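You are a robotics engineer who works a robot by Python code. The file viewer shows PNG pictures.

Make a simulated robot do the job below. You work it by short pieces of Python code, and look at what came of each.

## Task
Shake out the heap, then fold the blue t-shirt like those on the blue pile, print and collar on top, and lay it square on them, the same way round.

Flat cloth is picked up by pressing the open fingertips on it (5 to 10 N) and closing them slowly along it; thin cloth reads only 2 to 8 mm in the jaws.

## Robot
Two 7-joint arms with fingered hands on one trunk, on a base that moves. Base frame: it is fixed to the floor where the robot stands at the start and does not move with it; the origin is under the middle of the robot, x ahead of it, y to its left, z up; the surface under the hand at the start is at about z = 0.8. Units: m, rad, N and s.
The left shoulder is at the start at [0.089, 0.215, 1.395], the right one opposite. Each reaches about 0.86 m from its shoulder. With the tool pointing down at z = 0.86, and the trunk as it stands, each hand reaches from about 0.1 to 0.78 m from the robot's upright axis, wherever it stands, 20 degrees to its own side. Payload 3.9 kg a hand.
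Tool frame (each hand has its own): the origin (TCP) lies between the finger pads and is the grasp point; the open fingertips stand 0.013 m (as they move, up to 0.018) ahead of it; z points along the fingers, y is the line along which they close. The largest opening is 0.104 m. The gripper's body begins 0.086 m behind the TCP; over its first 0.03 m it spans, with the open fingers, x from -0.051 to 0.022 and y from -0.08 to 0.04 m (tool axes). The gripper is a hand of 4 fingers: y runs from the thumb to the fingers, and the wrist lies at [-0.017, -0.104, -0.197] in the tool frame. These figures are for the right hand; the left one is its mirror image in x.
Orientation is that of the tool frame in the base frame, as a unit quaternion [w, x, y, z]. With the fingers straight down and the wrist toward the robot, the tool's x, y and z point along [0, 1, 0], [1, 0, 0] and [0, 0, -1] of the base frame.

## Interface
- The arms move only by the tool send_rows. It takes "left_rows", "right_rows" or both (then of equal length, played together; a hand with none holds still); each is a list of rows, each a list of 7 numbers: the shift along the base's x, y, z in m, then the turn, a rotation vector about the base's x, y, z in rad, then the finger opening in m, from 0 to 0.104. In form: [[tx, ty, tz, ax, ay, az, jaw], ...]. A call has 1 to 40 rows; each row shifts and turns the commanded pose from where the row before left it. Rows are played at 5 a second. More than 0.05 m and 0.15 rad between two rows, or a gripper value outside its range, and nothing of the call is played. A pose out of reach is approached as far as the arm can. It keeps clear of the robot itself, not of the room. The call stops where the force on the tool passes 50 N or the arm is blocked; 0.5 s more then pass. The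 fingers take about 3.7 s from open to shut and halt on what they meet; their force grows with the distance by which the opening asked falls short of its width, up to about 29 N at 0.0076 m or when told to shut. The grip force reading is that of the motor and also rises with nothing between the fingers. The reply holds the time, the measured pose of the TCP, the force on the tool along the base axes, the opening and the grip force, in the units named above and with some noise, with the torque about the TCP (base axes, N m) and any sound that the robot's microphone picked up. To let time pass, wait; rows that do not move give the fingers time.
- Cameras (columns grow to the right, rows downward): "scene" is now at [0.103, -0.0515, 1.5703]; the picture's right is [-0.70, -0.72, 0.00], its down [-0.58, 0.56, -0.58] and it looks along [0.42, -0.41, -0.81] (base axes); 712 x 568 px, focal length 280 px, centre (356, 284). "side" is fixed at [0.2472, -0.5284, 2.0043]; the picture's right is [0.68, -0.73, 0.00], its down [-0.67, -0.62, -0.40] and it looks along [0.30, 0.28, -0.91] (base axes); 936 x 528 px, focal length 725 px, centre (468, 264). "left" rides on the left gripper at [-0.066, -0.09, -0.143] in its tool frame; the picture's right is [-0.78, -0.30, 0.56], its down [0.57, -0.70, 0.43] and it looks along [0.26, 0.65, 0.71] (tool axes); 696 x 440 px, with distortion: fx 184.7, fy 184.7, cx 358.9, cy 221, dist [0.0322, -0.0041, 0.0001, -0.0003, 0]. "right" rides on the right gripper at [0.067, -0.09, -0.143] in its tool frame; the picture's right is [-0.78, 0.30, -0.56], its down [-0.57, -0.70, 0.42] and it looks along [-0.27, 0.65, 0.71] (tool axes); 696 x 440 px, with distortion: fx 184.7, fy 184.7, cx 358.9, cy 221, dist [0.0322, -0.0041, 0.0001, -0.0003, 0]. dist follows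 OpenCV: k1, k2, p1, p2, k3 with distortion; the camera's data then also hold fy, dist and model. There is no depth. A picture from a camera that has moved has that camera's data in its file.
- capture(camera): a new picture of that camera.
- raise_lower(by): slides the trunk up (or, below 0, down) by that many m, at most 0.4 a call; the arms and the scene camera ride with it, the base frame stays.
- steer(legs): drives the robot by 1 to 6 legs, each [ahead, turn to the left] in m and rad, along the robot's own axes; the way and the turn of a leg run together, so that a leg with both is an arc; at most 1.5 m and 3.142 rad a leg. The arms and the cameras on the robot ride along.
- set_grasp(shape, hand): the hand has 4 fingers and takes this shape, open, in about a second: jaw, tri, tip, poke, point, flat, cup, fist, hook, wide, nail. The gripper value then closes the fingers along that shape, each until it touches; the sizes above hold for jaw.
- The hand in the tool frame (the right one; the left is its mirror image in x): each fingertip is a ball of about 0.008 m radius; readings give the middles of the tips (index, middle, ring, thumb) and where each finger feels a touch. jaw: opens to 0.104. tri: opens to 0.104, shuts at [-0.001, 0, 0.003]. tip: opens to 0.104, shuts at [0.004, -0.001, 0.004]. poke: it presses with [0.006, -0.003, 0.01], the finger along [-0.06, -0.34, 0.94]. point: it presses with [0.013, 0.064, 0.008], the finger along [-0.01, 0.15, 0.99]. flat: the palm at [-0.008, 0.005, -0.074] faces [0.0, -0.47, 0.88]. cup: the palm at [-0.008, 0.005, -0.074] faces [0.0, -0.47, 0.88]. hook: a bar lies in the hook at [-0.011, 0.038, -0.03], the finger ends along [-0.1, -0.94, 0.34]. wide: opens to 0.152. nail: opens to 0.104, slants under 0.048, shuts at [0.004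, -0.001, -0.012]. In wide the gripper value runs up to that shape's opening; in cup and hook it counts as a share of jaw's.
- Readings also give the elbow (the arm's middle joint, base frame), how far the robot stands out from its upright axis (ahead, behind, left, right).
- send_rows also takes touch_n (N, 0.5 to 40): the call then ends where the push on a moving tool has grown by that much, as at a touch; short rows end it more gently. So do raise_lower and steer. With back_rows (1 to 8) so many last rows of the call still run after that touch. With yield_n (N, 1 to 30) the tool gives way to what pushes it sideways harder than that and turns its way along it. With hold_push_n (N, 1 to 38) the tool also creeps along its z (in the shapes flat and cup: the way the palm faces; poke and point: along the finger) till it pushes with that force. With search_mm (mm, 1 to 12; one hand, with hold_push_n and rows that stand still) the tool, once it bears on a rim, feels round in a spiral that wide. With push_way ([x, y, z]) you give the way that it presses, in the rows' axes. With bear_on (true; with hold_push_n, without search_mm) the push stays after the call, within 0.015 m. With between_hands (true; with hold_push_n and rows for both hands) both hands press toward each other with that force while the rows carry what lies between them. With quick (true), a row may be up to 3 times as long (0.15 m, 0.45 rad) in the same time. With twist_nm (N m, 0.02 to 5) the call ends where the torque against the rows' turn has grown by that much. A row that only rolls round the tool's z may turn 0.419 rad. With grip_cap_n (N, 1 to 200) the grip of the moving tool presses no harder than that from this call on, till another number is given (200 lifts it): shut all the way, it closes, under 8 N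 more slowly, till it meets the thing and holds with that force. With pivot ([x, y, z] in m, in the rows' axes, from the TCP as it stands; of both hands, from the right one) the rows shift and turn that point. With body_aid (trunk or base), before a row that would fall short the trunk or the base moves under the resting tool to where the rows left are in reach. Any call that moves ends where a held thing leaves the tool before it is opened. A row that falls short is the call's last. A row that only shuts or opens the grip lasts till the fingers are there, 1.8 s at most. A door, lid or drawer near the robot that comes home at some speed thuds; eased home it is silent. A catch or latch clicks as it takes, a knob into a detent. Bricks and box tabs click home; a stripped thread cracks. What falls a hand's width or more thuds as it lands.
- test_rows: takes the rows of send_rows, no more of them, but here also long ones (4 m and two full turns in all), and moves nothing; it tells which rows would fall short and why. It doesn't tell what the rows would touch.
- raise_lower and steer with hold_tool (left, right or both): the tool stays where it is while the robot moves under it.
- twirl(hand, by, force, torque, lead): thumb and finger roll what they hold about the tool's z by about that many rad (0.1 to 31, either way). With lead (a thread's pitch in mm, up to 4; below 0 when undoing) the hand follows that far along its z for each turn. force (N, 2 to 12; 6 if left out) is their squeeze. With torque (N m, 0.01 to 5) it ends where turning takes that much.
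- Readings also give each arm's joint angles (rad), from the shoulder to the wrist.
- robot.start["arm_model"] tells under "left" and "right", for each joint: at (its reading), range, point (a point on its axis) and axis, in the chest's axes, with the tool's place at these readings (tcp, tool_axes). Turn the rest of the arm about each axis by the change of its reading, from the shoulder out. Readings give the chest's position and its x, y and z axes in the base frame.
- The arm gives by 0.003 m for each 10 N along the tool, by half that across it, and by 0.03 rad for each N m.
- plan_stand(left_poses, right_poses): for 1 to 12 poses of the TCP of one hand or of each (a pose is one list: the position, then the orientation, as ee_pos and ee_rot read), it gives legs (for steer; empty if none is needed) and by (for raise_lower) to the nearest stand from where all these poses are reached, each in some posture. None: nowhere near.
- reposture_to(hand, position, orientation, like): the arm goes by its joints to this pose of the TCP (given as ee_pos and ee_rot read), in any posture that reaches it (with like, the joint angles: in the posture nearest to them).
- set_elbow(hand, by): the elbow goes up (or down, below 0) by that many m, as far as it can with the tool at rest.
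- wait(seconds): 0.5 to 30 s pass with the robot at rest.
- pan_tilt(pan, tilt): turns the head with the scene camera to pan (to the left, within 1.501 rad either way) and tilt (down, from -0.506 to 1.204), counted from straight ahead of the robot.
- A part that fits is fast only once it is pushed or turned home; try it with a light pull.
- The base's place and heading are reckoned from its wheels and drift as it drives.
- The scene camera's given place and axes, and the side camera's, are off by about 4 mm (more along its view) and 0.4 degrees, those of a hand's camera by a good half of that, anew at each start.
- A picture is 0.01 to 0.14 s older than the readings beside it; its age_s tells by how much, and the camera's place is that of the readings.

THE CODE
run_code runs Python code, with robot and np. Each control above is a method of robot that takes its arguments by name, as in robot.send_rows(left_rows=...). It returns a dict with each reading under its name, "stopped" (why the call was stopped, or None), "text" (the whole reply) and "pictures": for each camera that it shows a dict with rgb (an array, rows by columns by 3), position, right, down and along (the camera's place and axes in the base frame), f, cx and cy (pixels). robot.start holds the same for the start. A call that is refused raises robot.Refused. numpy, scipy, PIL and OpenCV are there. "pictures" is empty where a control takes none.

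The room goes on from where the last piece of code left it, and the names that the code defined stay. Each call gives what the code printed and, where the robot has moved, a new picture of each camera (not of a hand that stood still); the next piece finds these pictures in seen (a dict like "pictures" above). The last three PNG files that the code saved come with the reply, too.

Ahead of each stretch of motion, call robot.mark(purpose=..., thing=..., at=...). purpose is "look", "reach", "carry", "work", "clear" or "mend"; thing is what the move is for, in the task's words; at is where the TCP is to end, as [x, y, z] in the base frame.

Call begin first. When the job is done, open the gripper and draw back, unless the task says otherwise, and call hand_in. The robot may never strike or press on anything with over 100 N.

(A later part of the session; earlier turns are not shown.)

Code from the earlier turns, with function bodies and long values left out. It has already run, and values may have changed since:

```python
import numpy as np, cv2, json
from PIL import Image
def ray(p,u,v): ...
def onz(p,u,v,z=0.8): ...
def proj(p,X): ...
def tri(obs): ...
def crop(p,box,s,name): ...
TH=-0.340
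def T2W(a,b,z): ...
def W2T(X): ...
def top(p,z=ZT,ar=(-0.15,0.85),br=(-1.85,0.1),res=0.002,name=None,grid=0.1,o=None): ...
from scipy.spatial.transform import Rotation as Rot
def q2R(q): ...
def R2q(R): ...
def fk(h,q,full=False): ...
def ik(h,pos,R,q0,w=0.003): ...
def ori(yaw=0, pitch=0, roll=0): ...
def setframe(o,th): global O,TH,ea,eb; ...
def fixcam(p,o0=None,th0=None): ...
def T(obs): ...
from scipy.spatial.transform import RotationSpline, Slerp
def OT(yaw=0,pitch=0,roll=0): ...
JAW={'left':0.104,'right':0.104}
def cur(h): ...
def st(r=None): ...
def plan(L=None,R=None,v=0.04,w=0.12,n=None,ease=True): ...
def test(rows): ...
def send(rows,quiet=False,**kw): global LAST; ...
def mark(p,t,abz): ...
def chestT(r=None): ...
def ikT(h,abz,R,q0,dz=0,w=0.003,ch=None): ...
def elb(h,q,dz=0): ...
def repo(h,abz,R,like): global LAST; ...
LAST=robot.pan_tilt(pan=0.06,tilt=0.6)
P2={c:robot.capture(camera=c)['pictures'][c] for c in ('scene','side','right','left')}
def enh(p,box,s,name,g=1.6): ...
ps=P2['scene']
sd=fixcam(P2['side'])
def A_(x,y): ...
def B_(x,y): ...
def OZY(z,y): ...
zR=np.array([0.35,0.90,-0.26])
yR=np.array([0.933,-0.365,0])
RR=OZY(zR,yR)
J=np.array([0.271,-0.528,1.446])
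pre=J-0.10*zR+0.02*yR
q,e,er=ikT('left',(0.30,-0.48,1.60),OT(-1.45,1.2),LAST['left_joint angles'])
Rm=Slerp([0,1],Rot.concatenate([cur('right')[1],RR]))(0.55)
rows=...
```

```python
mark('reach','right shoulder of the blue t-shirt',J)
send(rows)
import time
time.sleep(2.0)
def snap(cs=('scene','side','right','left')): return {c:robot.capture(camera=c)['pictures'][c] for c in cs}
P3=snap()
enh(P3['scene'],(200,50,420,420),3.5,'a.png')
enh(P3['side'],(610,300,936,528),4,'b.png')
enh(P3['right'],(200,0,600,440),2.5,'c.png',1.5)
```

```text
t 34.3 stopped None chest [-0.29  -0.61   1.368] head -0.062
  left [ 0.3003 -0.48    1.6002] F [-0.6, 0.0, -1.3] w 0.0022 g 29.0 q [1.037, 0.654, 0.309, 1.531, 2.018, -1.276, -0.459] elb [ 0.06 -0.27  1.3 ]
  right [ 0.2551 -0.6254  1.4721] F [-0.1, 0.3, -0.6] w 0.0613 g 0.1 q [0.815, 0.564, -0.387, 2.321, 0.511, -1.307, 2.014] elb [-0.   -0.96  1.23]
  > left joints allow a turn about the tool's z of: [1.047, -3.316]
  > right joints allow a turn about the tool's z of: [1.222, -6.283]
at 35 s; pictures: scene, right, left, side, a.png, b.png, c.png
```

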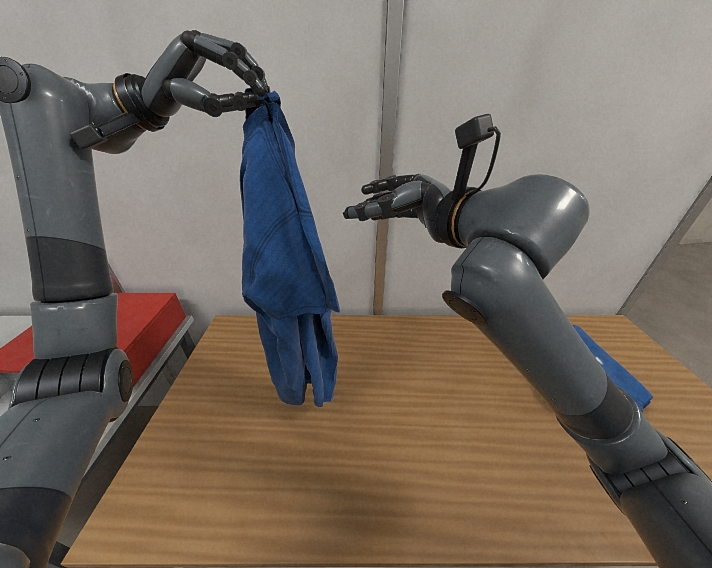

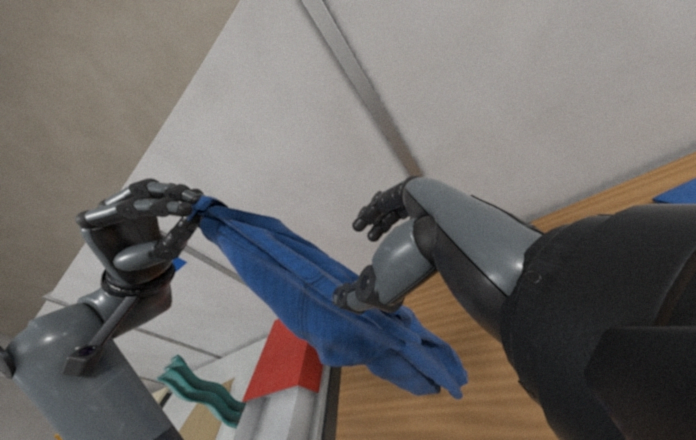

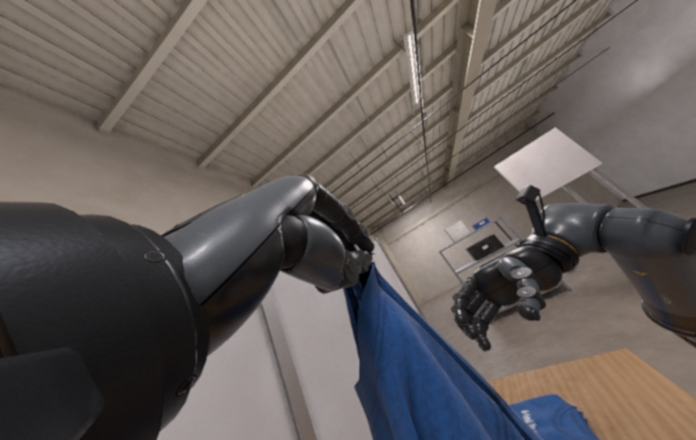

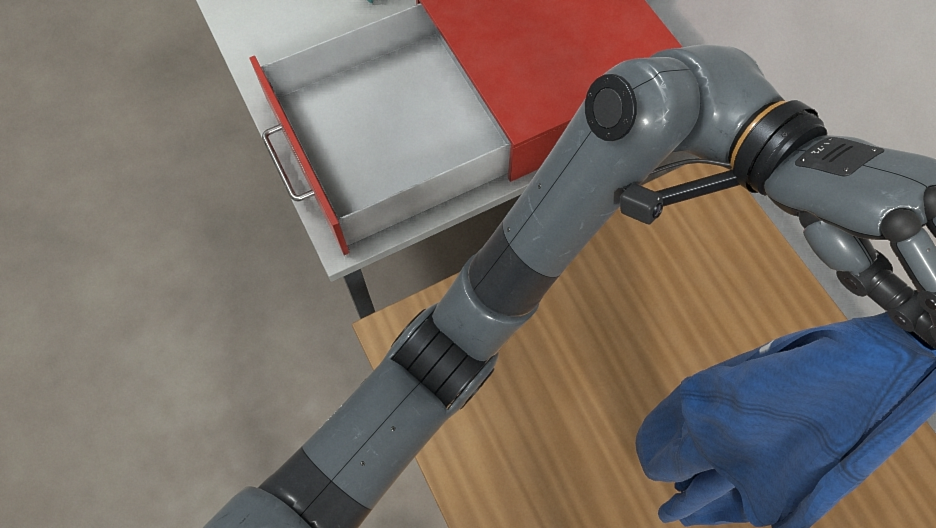

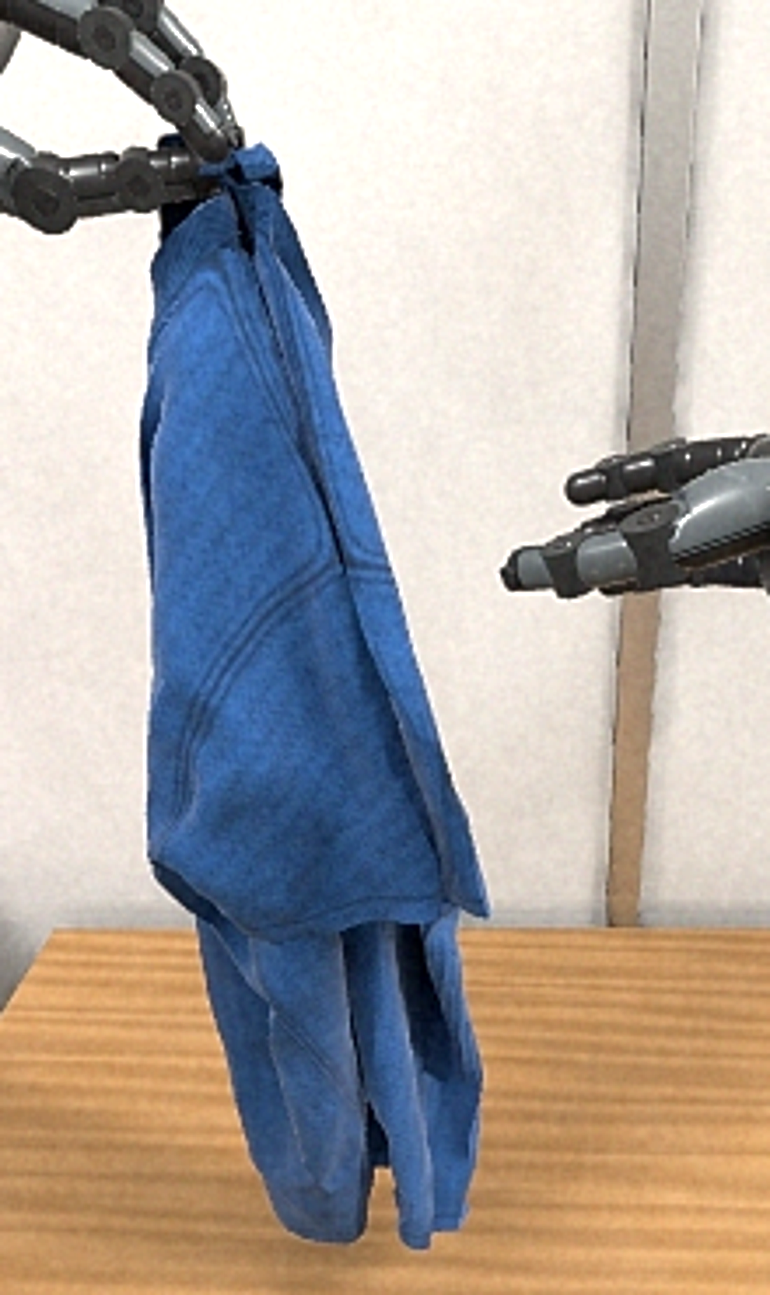

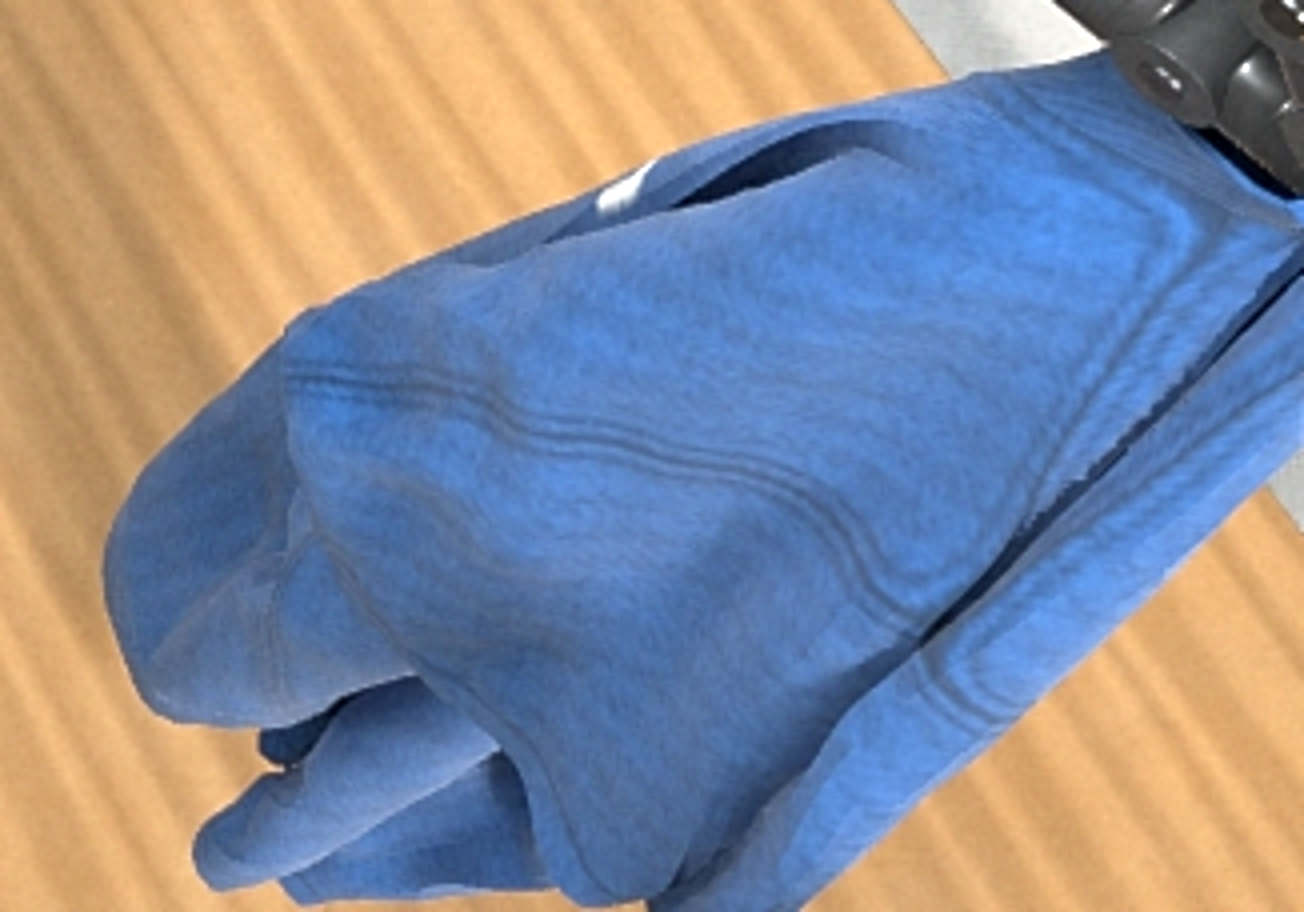

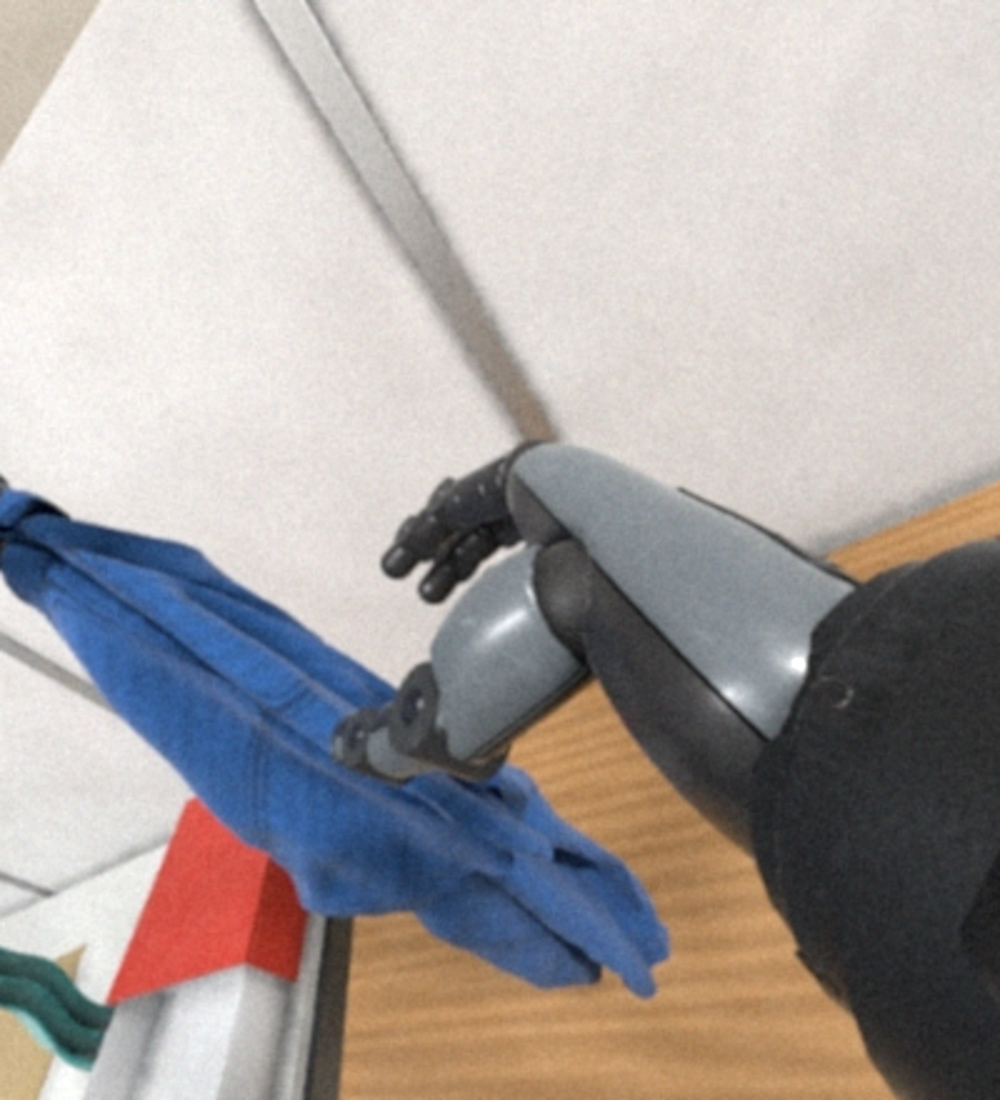

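```python
ps=P3['scene'];sd=fixcam(P3['side']);pr=P3['right']
def C_(x,y): return (pr,200+x/2.5-0.5,y/2.5-0.5)
print('far edge junction',T([A_(345,570),B_(920,657)]),T([A_(345,570),C_(272,714)]))
print('far armhole sil',T([A_(390,577),B_(1010,720)]),T([A_(390,577),C_(305,692)]))
print('near armhole',T([A_(283,600),B_(810,495)]))
print('near armhole2',T([A_(200,715),B_(520,425)]))
print('near neck pt',T([A_(212,285),B_(1165,210)]))
print('thumb tip',proj(ps,cur('right')[0]+cur('right')[1].apply(LAST['right_fingertips'][3])), (200+512/3.5,50+570/3.5),proj(pr,cur('right')[0]+cur('right')[1].apply(LAST['right_fingertips'][3])),(200+345/2.5,740/2.5))
enh(P3['scene'],(260,150,350,330),7,'a.png',1.9)
enh(P3['right'],(240,220,440,380),6,'c.png',1.9)
enh(P3['side'],(760,400,936,528),7,'b.png',1.7)
```

```text
far edge junction (array([ 0.271, -0.521,  1.445]), [array([-0.4,  0.2]), array([0.9, 0.6])]) (array([ 0.289, -0.517,  1.442]), [array([-0.9, -1.7]), array([1.9, 1.1])])
far armhole sil (array([ 0.283, -0.539,  1.438]), [array([-0.4,  0.2]), array([0.9, 0.6])]) (array([ 0.299, -0.536,  1.436]), [array([-1.2, -2.2]), array([2.5, 1.4])])
near armhole (array([ 0.282, -0.488,  1.427]), [array([-0.6,  0.2]), array([1.1, 0.7])])
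near armhole2 (array([ 0.26 , -0.448,  1.379]), [array([ 0.1, -0. ]), array([-0.2, -0.2])])
near neck pt (array([ 0.297, -0.475,  1.554]), [array([-1.5,  0.4]), array([3.2, 1.9])])
thumb tip [[353.4879707 207.4923707]] (346.2857142857143, 212.85714285714286) [[343.43891224 297.29325596]] (338.0, 296.0)
at 35 s; pictures: a.png, c.png, b.png
```

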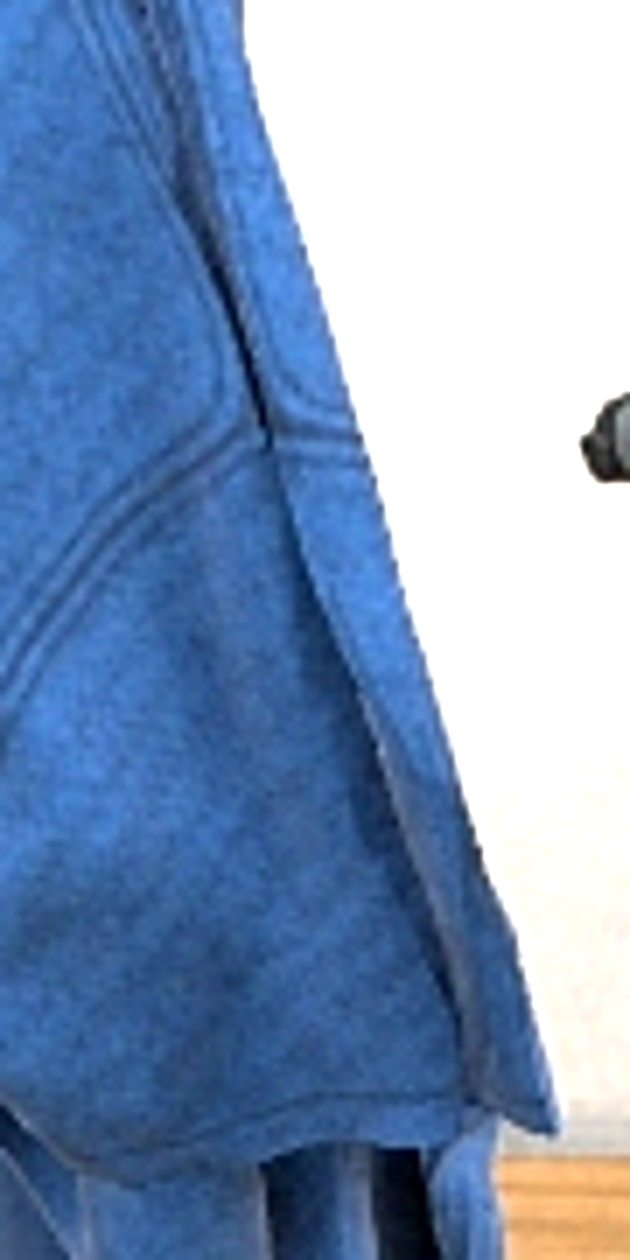

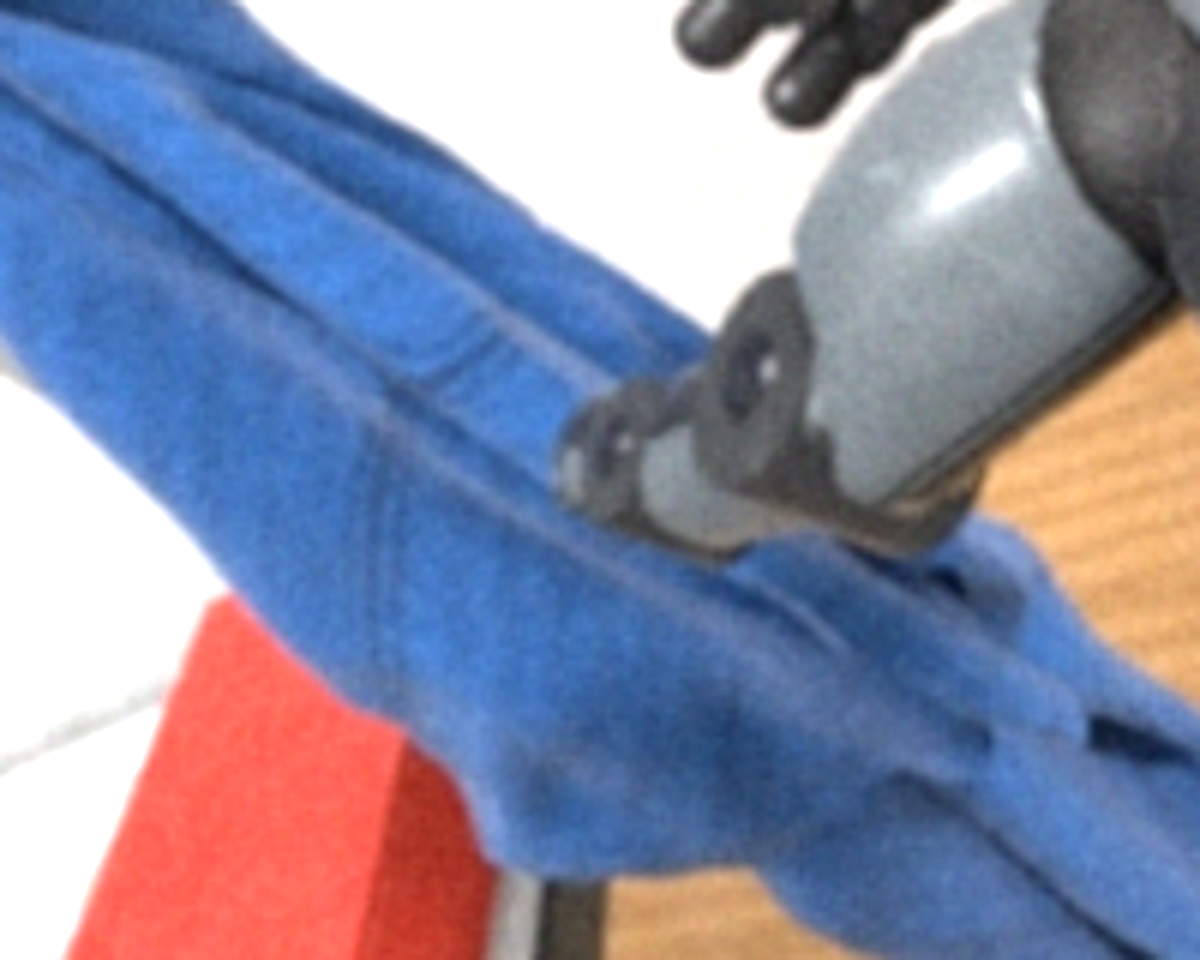

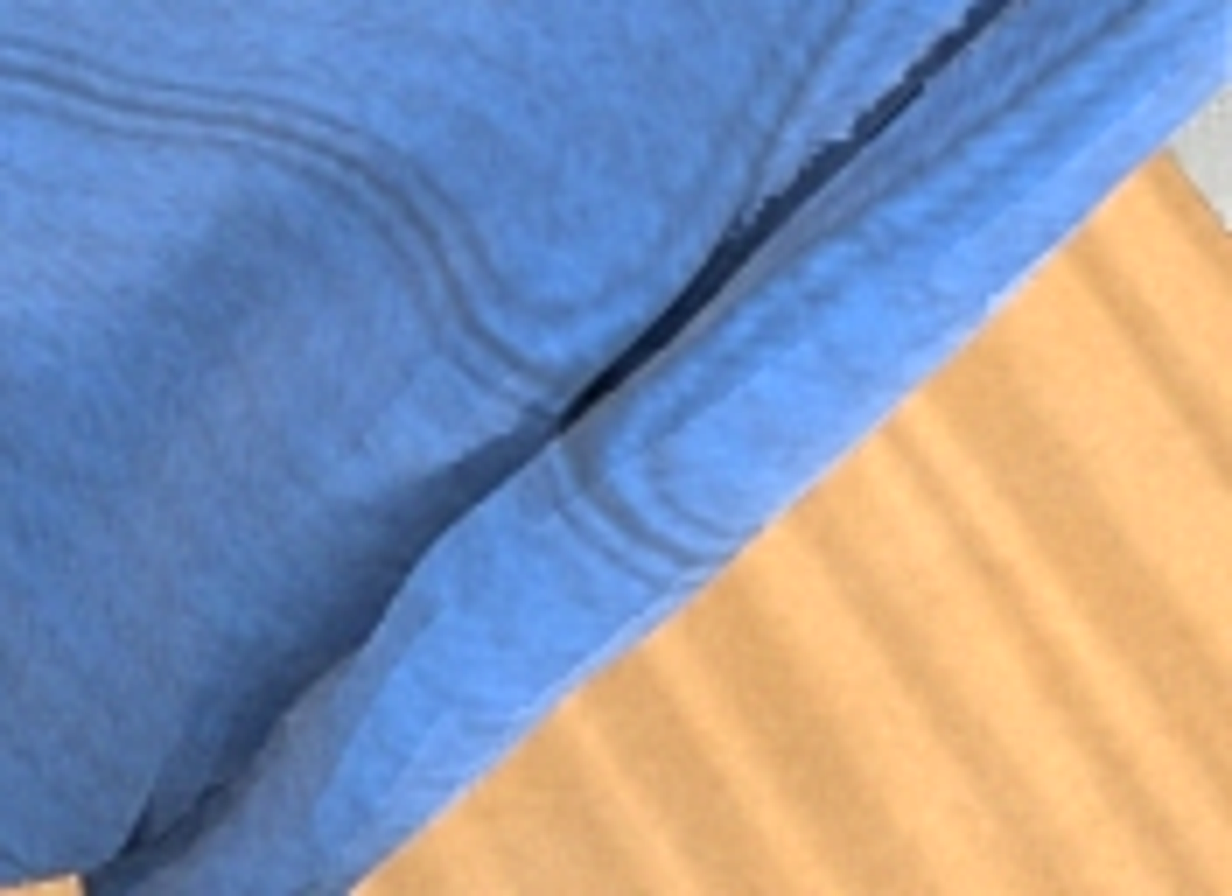

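```python
print(T([B_(920,657),C_(272,714)]),T([B_(1010,720),C_(305,692)]))
zR=np.array([0.80,0.54,-0.26]);zR/=np.linalg.norm(zR);yR=np.array([0.56,-0.83,0]);RR=OZY(zR,yR)
TH_=np.array([0.279,-0.517,1.443])
pre=TH_+0.033*yR-0.04*zR
rows=plan(R=[((0.245,-0.59,1.462),None,0.055),(pre,RR,0.05)]) if False else plan(R=[(pre,RR,0.05)],v=0.02,w=0.1)
t=test(rows)
if 'every row' in t:
    send(rows)
    P4=snap()
    enh(P4['scene'],(240,130,420,330),6,'a.png',1.8)
    enh(P4['right'],(240,170,460,380),5,'c.png',1.8)
    enh(P4['side'],(760,400,936,528),7,'b.png',1.7)
```

```text
(array([ 0.276, -0.523,  1.448]), [array([ 9.6, -0.9]), array([-0.7,  5.4])]) (array([ 0.286, -0.541,  1.444]), [array([ 9.1, -0.4]), array([-0.6,  4.8])])
test 8 every row is in reach
right fingertips at the last pose, as now bent (base frame): [[0.509, -0.738, 1.462], [0.504, -0.74, 1.442], [0.495, -0.743, 1.422], [0.486, -0.666, 1.453]]
t 37.5 stopped None chest [-0.29  -0.61   1.369] head -0.062
  left [ 0.3004 -0.4797  1.6   ] F [-0.5, 0.2, -1.3] w 0.0022 g 29.1 q [1.035, 0.654, 0.309, 1.532, 2.018, -1.276, -0.459] elb [ 0.06 -0.27  1.3 ]
  right [ 0.2649 -0.5656  1.4532] F [-0.4, -0.1, -0.5] w 0.05 g 0.1 q [1.136, 0.304, -0.866, 2.066, -0.147, -1.869, 2.512] elb [ 0.06 -0.86  1.27]
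  > right joints allow a turn about the tool's z of: [0.349, -2.094]
at 37 s; pictures: scene, right, side, a.png, c.png, b.png
```

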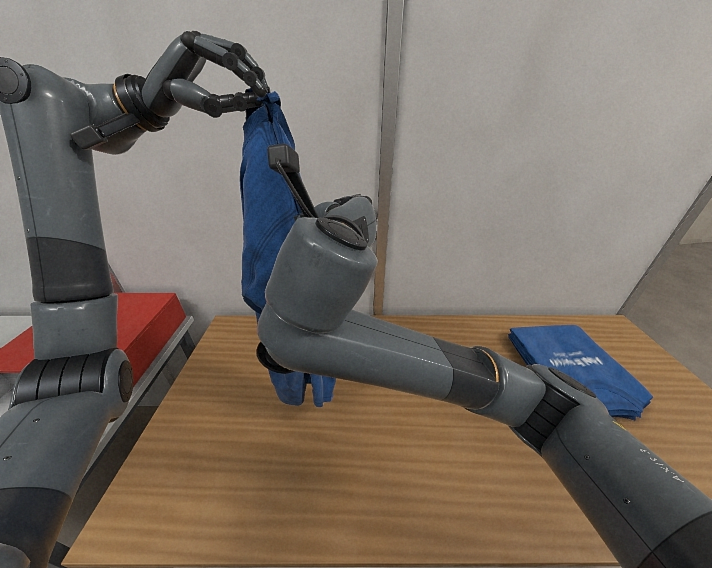

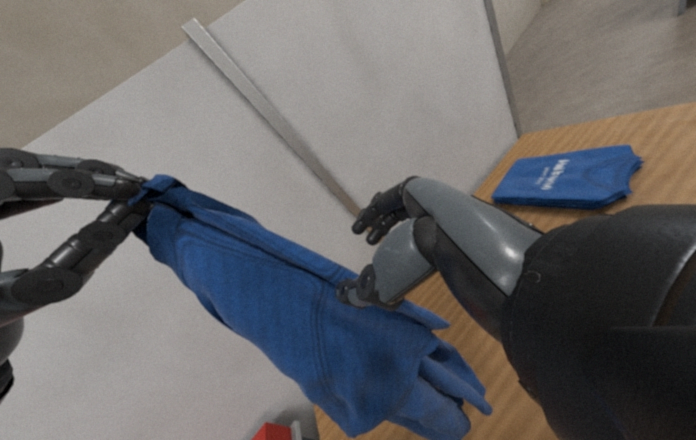

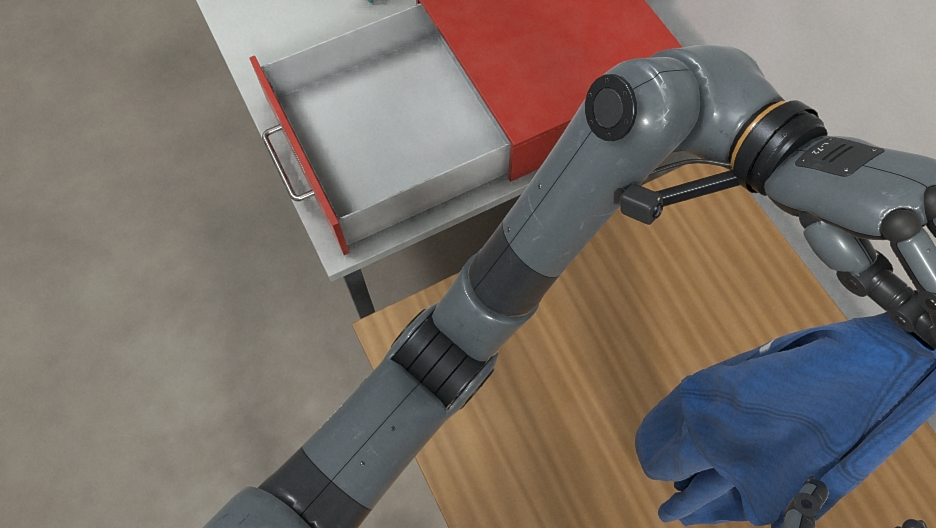

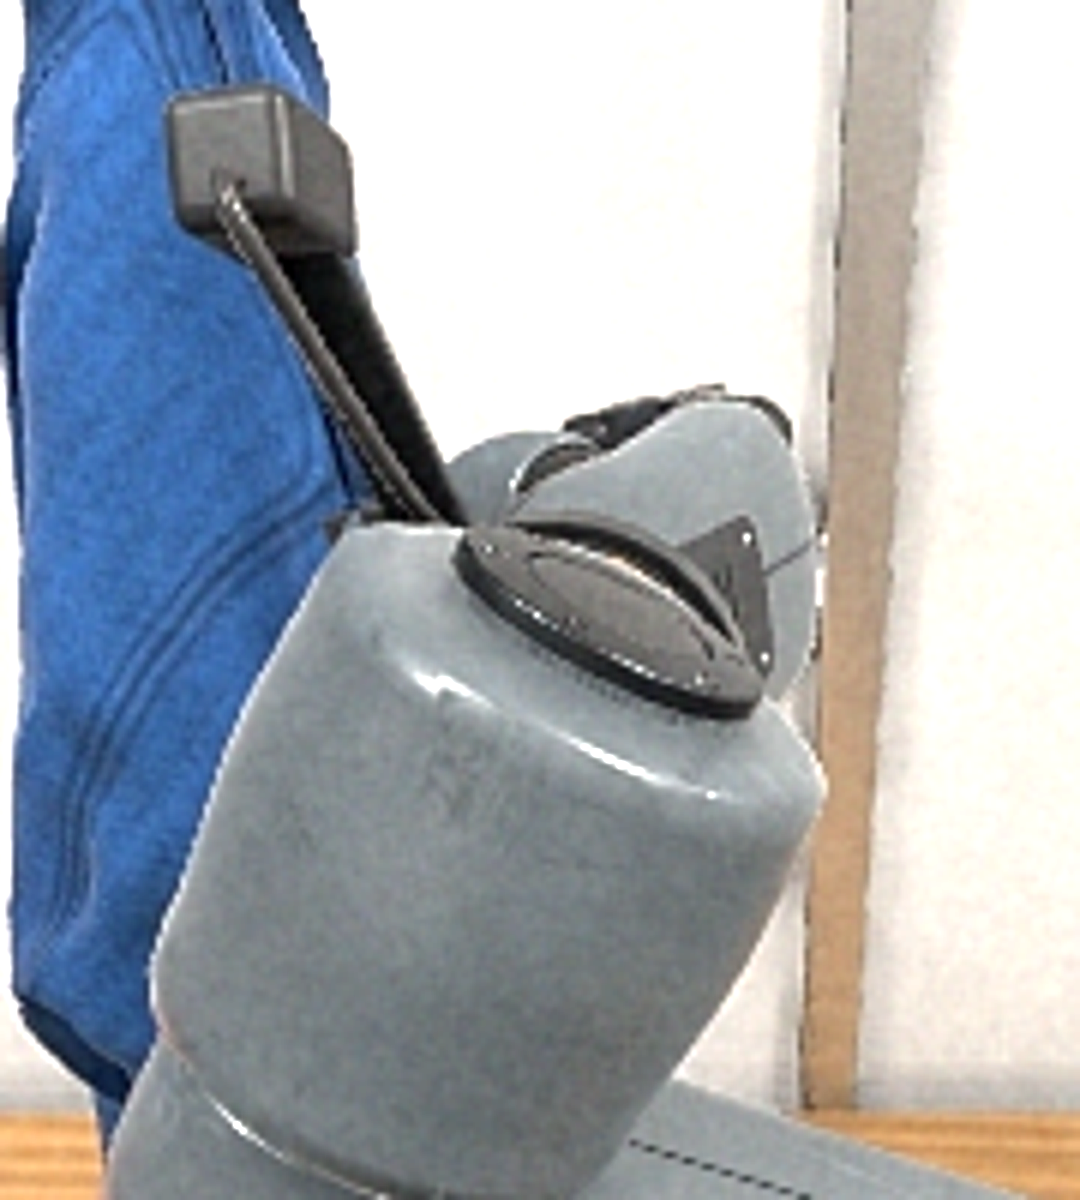

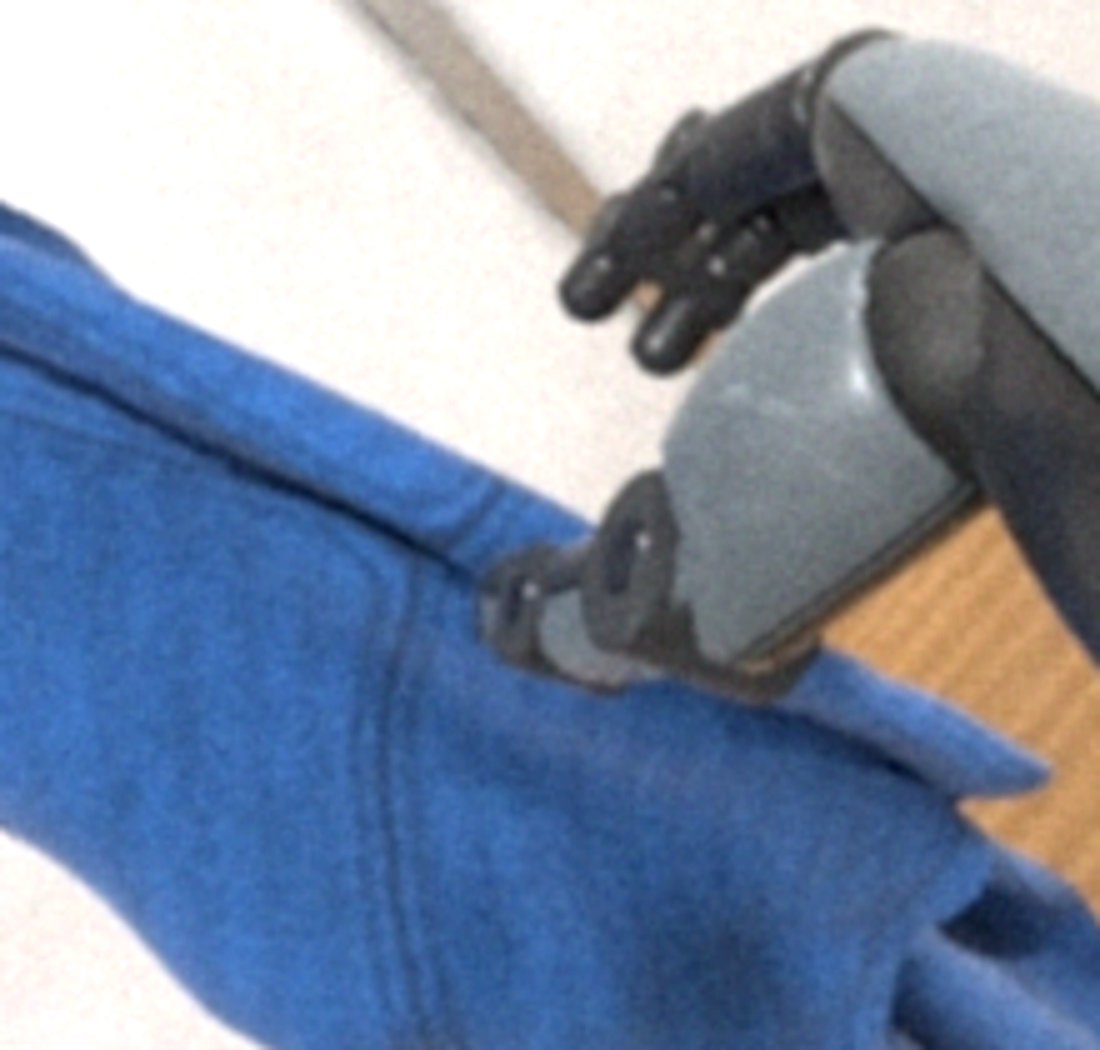

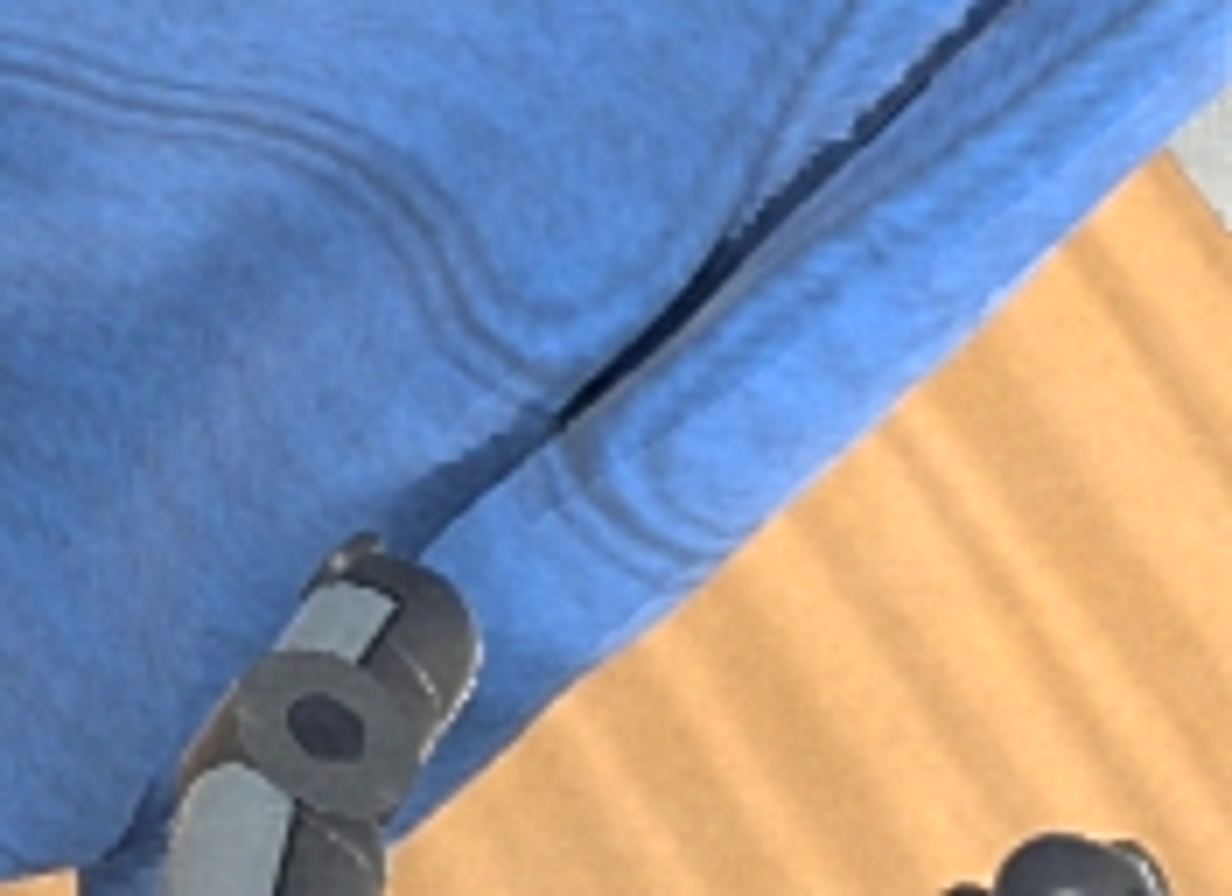

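```python
def tips(h):
    p,R=cur(h);return p+R.apply(LAST[h+'_fingertips'])
def intool(h,X):
    p,R=cur(h);return np.round(R.inv().apply(X-p),4)
sd=fixcam(P4['side']);pr4=P4['right']
print(proj(sd,tips('right')),(760+410/7,400+630/7),(760+1070/7,400+900/7))
print(LAST['right_fingertips'])
print(proj(pr4,tips('right')),(240+592/5,170+290/5),(240+662/5,170+345/5))
du=proj(sd,tips('right'))[3]-np.array([760+410/7,400+630/7])
for n,o3,o4,os in [('crease',(240+425/6,220+400/6),(240+440/5,170+555/5),(760+560/7,400+435/7)),('far sil',(240+490/6,220+320/6),(240+505/5,170+482/5),(760+715/7,400+570/7))]:
    X,e=tri([(P3['right'],*o3),(pr4,*o4)]);print(n,intool('right',X),np.round(W2T(X),3),e)
    X,e=tri([(sd,*(np.array(os)+du)),(pr4,*o4)]);print(n,intool('right',X),np.round(W2T(X),3),e)
```

```text
[[934.23206761 537.34627025]
 [914.80471815 545.96254933]
 [896.96587987 559.68416605]
 [832.91319029 496.63485668]] (818.5714285714286, 490.0) (912.8571428571429, 528.5714285714286)
[[0.0107, 0.033, 0.0038], [-0.0114, 0.0329, 0.0042], [-0.0321, 0.0328, -0.0005], [-0.0002, -0.0337, 0.0027]]
[[357.96287109 228.41624893]
 [373.12800107 239.70267264]
 [389.55356786 248.3025111 ]
 [345.37660041 291.60835785]] (358.4, 228.0) (372.4, 239.0)
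crease [ 0.0063 -0.022   0.0319] [ 0.28  -0.529  1.451] [array([-0.9, -1.1]), array([1.5, 0.9])]
crease [ 0.01   -0.0257  0.0261] [ 0.274 -0.529  1.456] [array([1.8, 1.1]), array([-0.5,  1.5])]
far sil [ 0.0039 -0.0015  0.0309] [ 0.29  -0.547  1.449] [array([0.9, 1.3]), array([-1.6, -1.1])]
far sil [ 0.0046 -0.0063  0.0233] [ 0.281 -0.547  1.452] [array([1. , 0.8]), array([-0.3,  0.7])]
at 37 s; pictures: none, as the robot has not moved
```

```python
def toolmove(h,d,jaw=None,n=4):
    p,R=cur(h);dw=R.apply(d)/n;j=JAW[h] if jaw is None else jaw
    return {h+'_rows':[[*dw,0,0,0,float(x)] for x in np.linspace(JAW[h],j,n+1)[1:]]}
send(toolmove('right',[0.006,0.002,0.052],n=5))
P5=snap(('side','right','left'))
enh(P5['right'],(240,170,460,380),5,'c.png',1.8)
enh(P5['side'],(760,380,936,528),7,'b.png',1.7)
```

```text
t 39.0 stopped None chest [-0.29  -0.61   1.369] head -0.062
  left [ 0.3002 -0.4796  1.6001] F [-0.2, -0.1, -1.2] w 0.0022 g 29.0 q [1.035, 0.654, 0.309, 1.532, 2.018, -1.276, -0.459] elb [ 0.06 -0.27  1.3 ]
  right [ 0.3088 -0.5385  1.4457] F [-0.5, 0.0, -0.4] w 0.05 g 0.0 q [1.183, 0.262, -0.887, 1.88, -0.134, -1.747, 2.555] elb [ 0.06 -0.85  1.28]
  > right joints allow a turn about the tool's z of: [0.873, -2.094]
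at 40 s; pictures: scene, right, side, c.png, b.png
```

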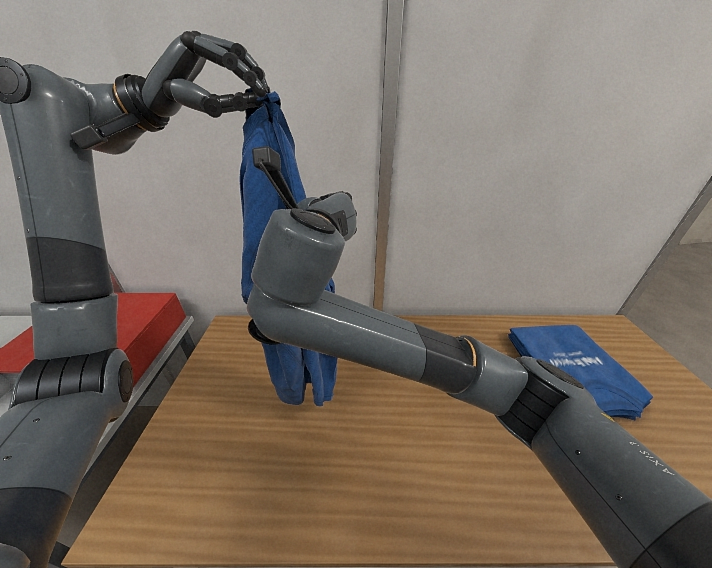

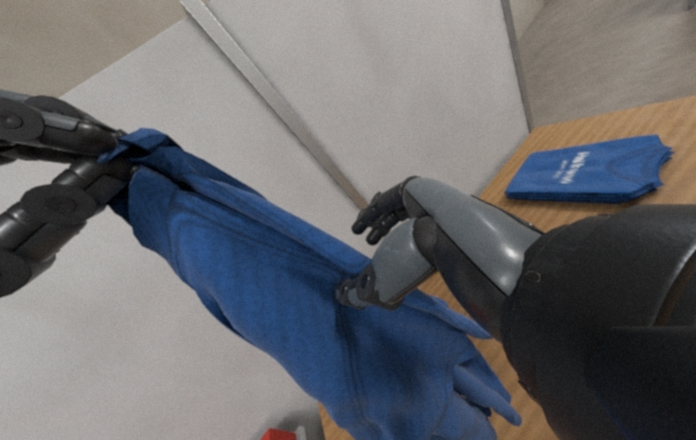

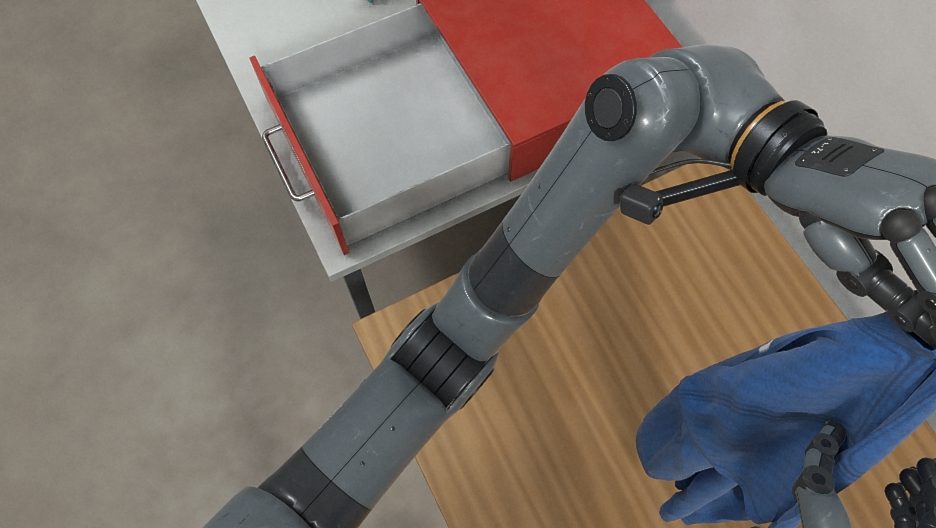

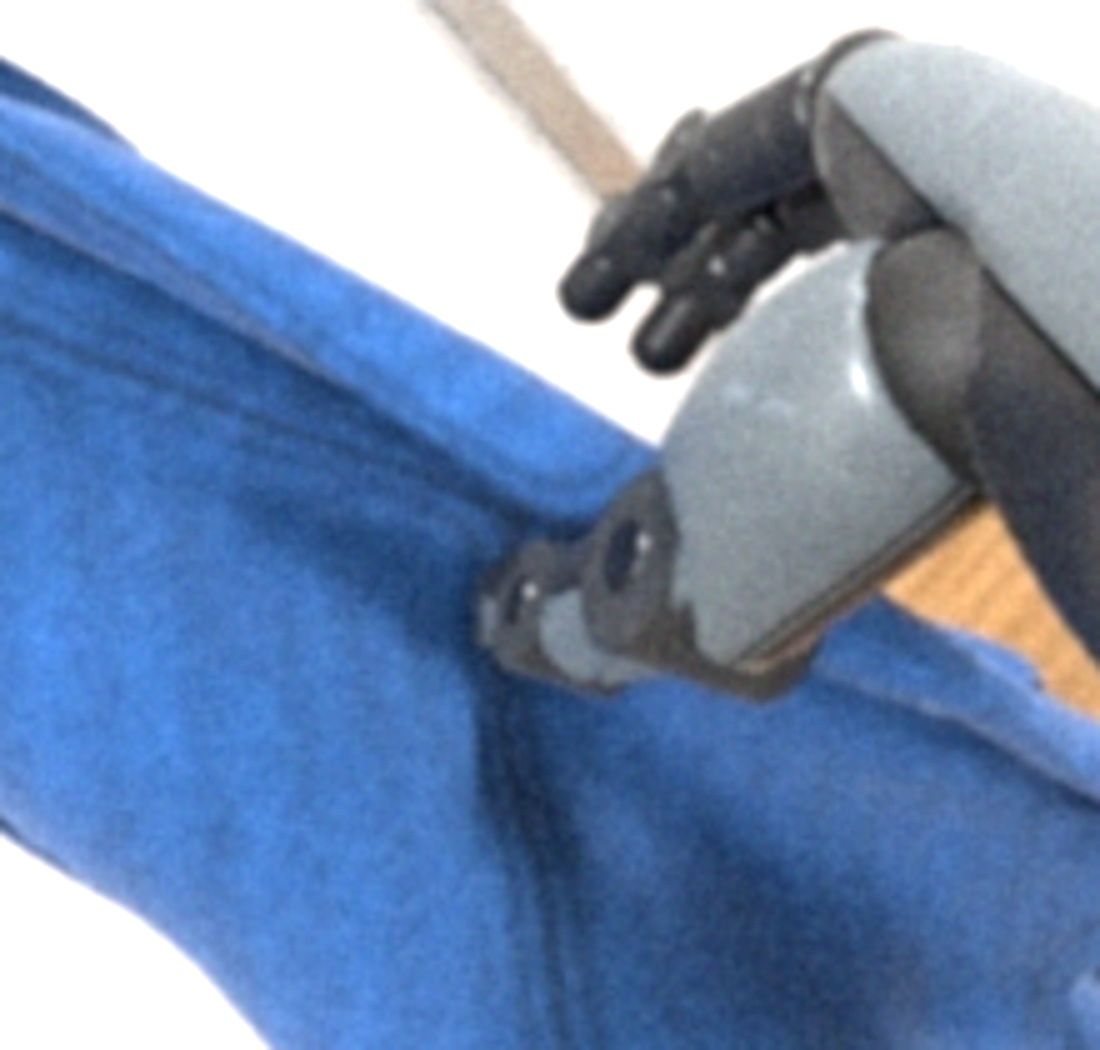

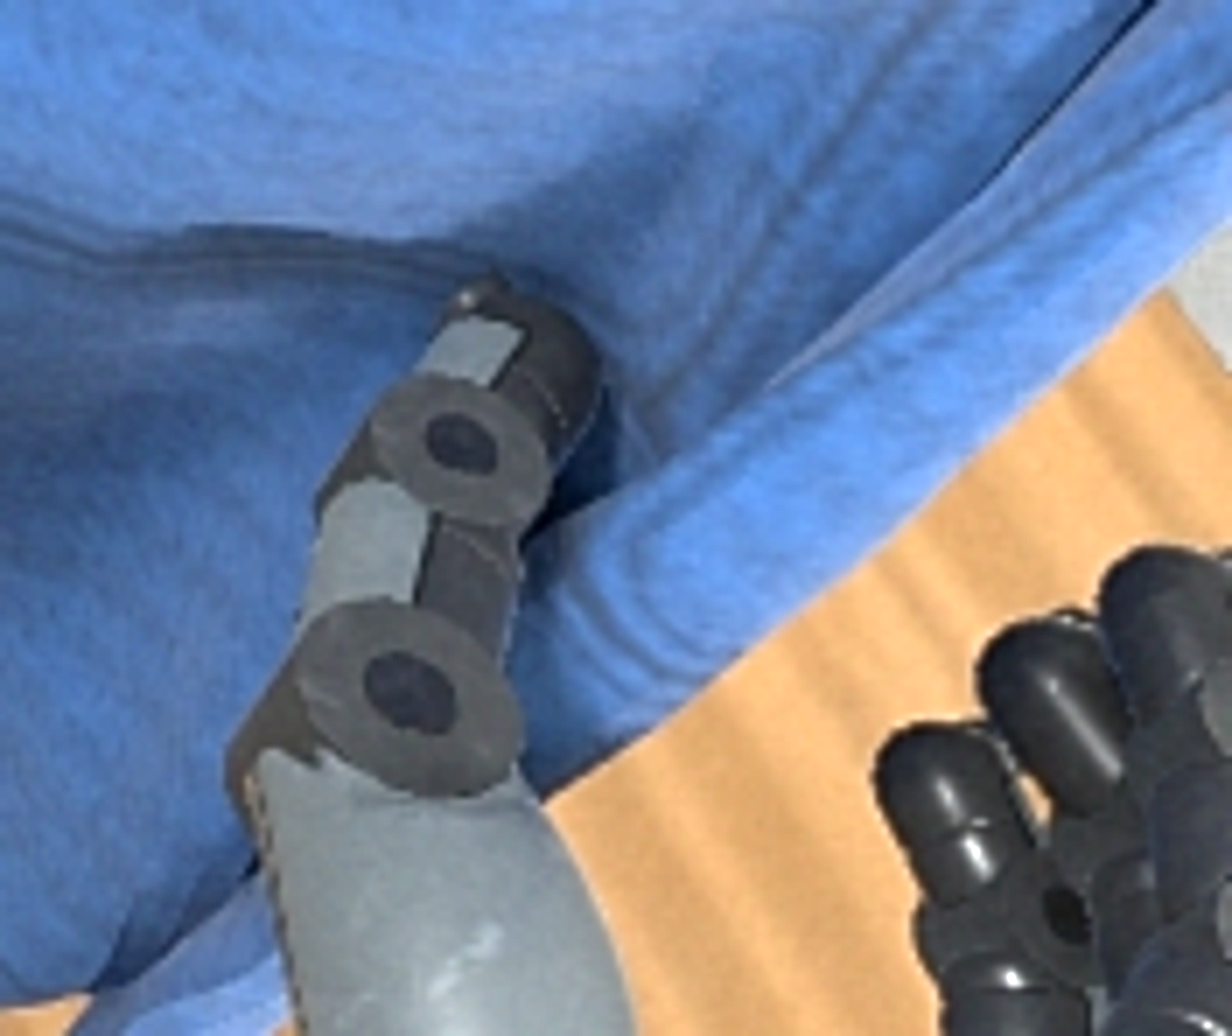

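```python
send(toolmove('right',[0.002,0.026,0.0],jaw=0.03,n=6))
P5=snap(('side','right','left'))
enh(P5['right'],(240,170,460,380),5,'c.png',1.8)
enh(P5['side'],(760,380,936,528),7,'b.png',1.7)
enh(P5['left'],(330,240,560,440),5,'a.png',1.7)
```

```text
t 41.5 stopped None chest [-0.29  -0.61   1.369] head -0.062
  left [ 0.3004 -0.4795  1.6   ] F [-0.4, 0.0, -1.1] w 0.0022 g 29.0 q [1.035, 0.654, 0.309, 1.532, 2.018, -1.276, -0.459] elb [ 0.06 -0.27  1.3 ]
  right [ 0.3245 -0.5602  1.4475] F [-0.4, 0.0, -0.6] w 0.0308 g 0.1 q [1.155, 0.309, -0.846, 1.888, -0.119, -1.698, 2.525] elb [ 0.06 -0.86  1.28]
  > right joints allow a turn about the tool's z of: [0.873, -2.094]
at 42 s; pictures: scene, right, side, c.png, b.png, a.png
```

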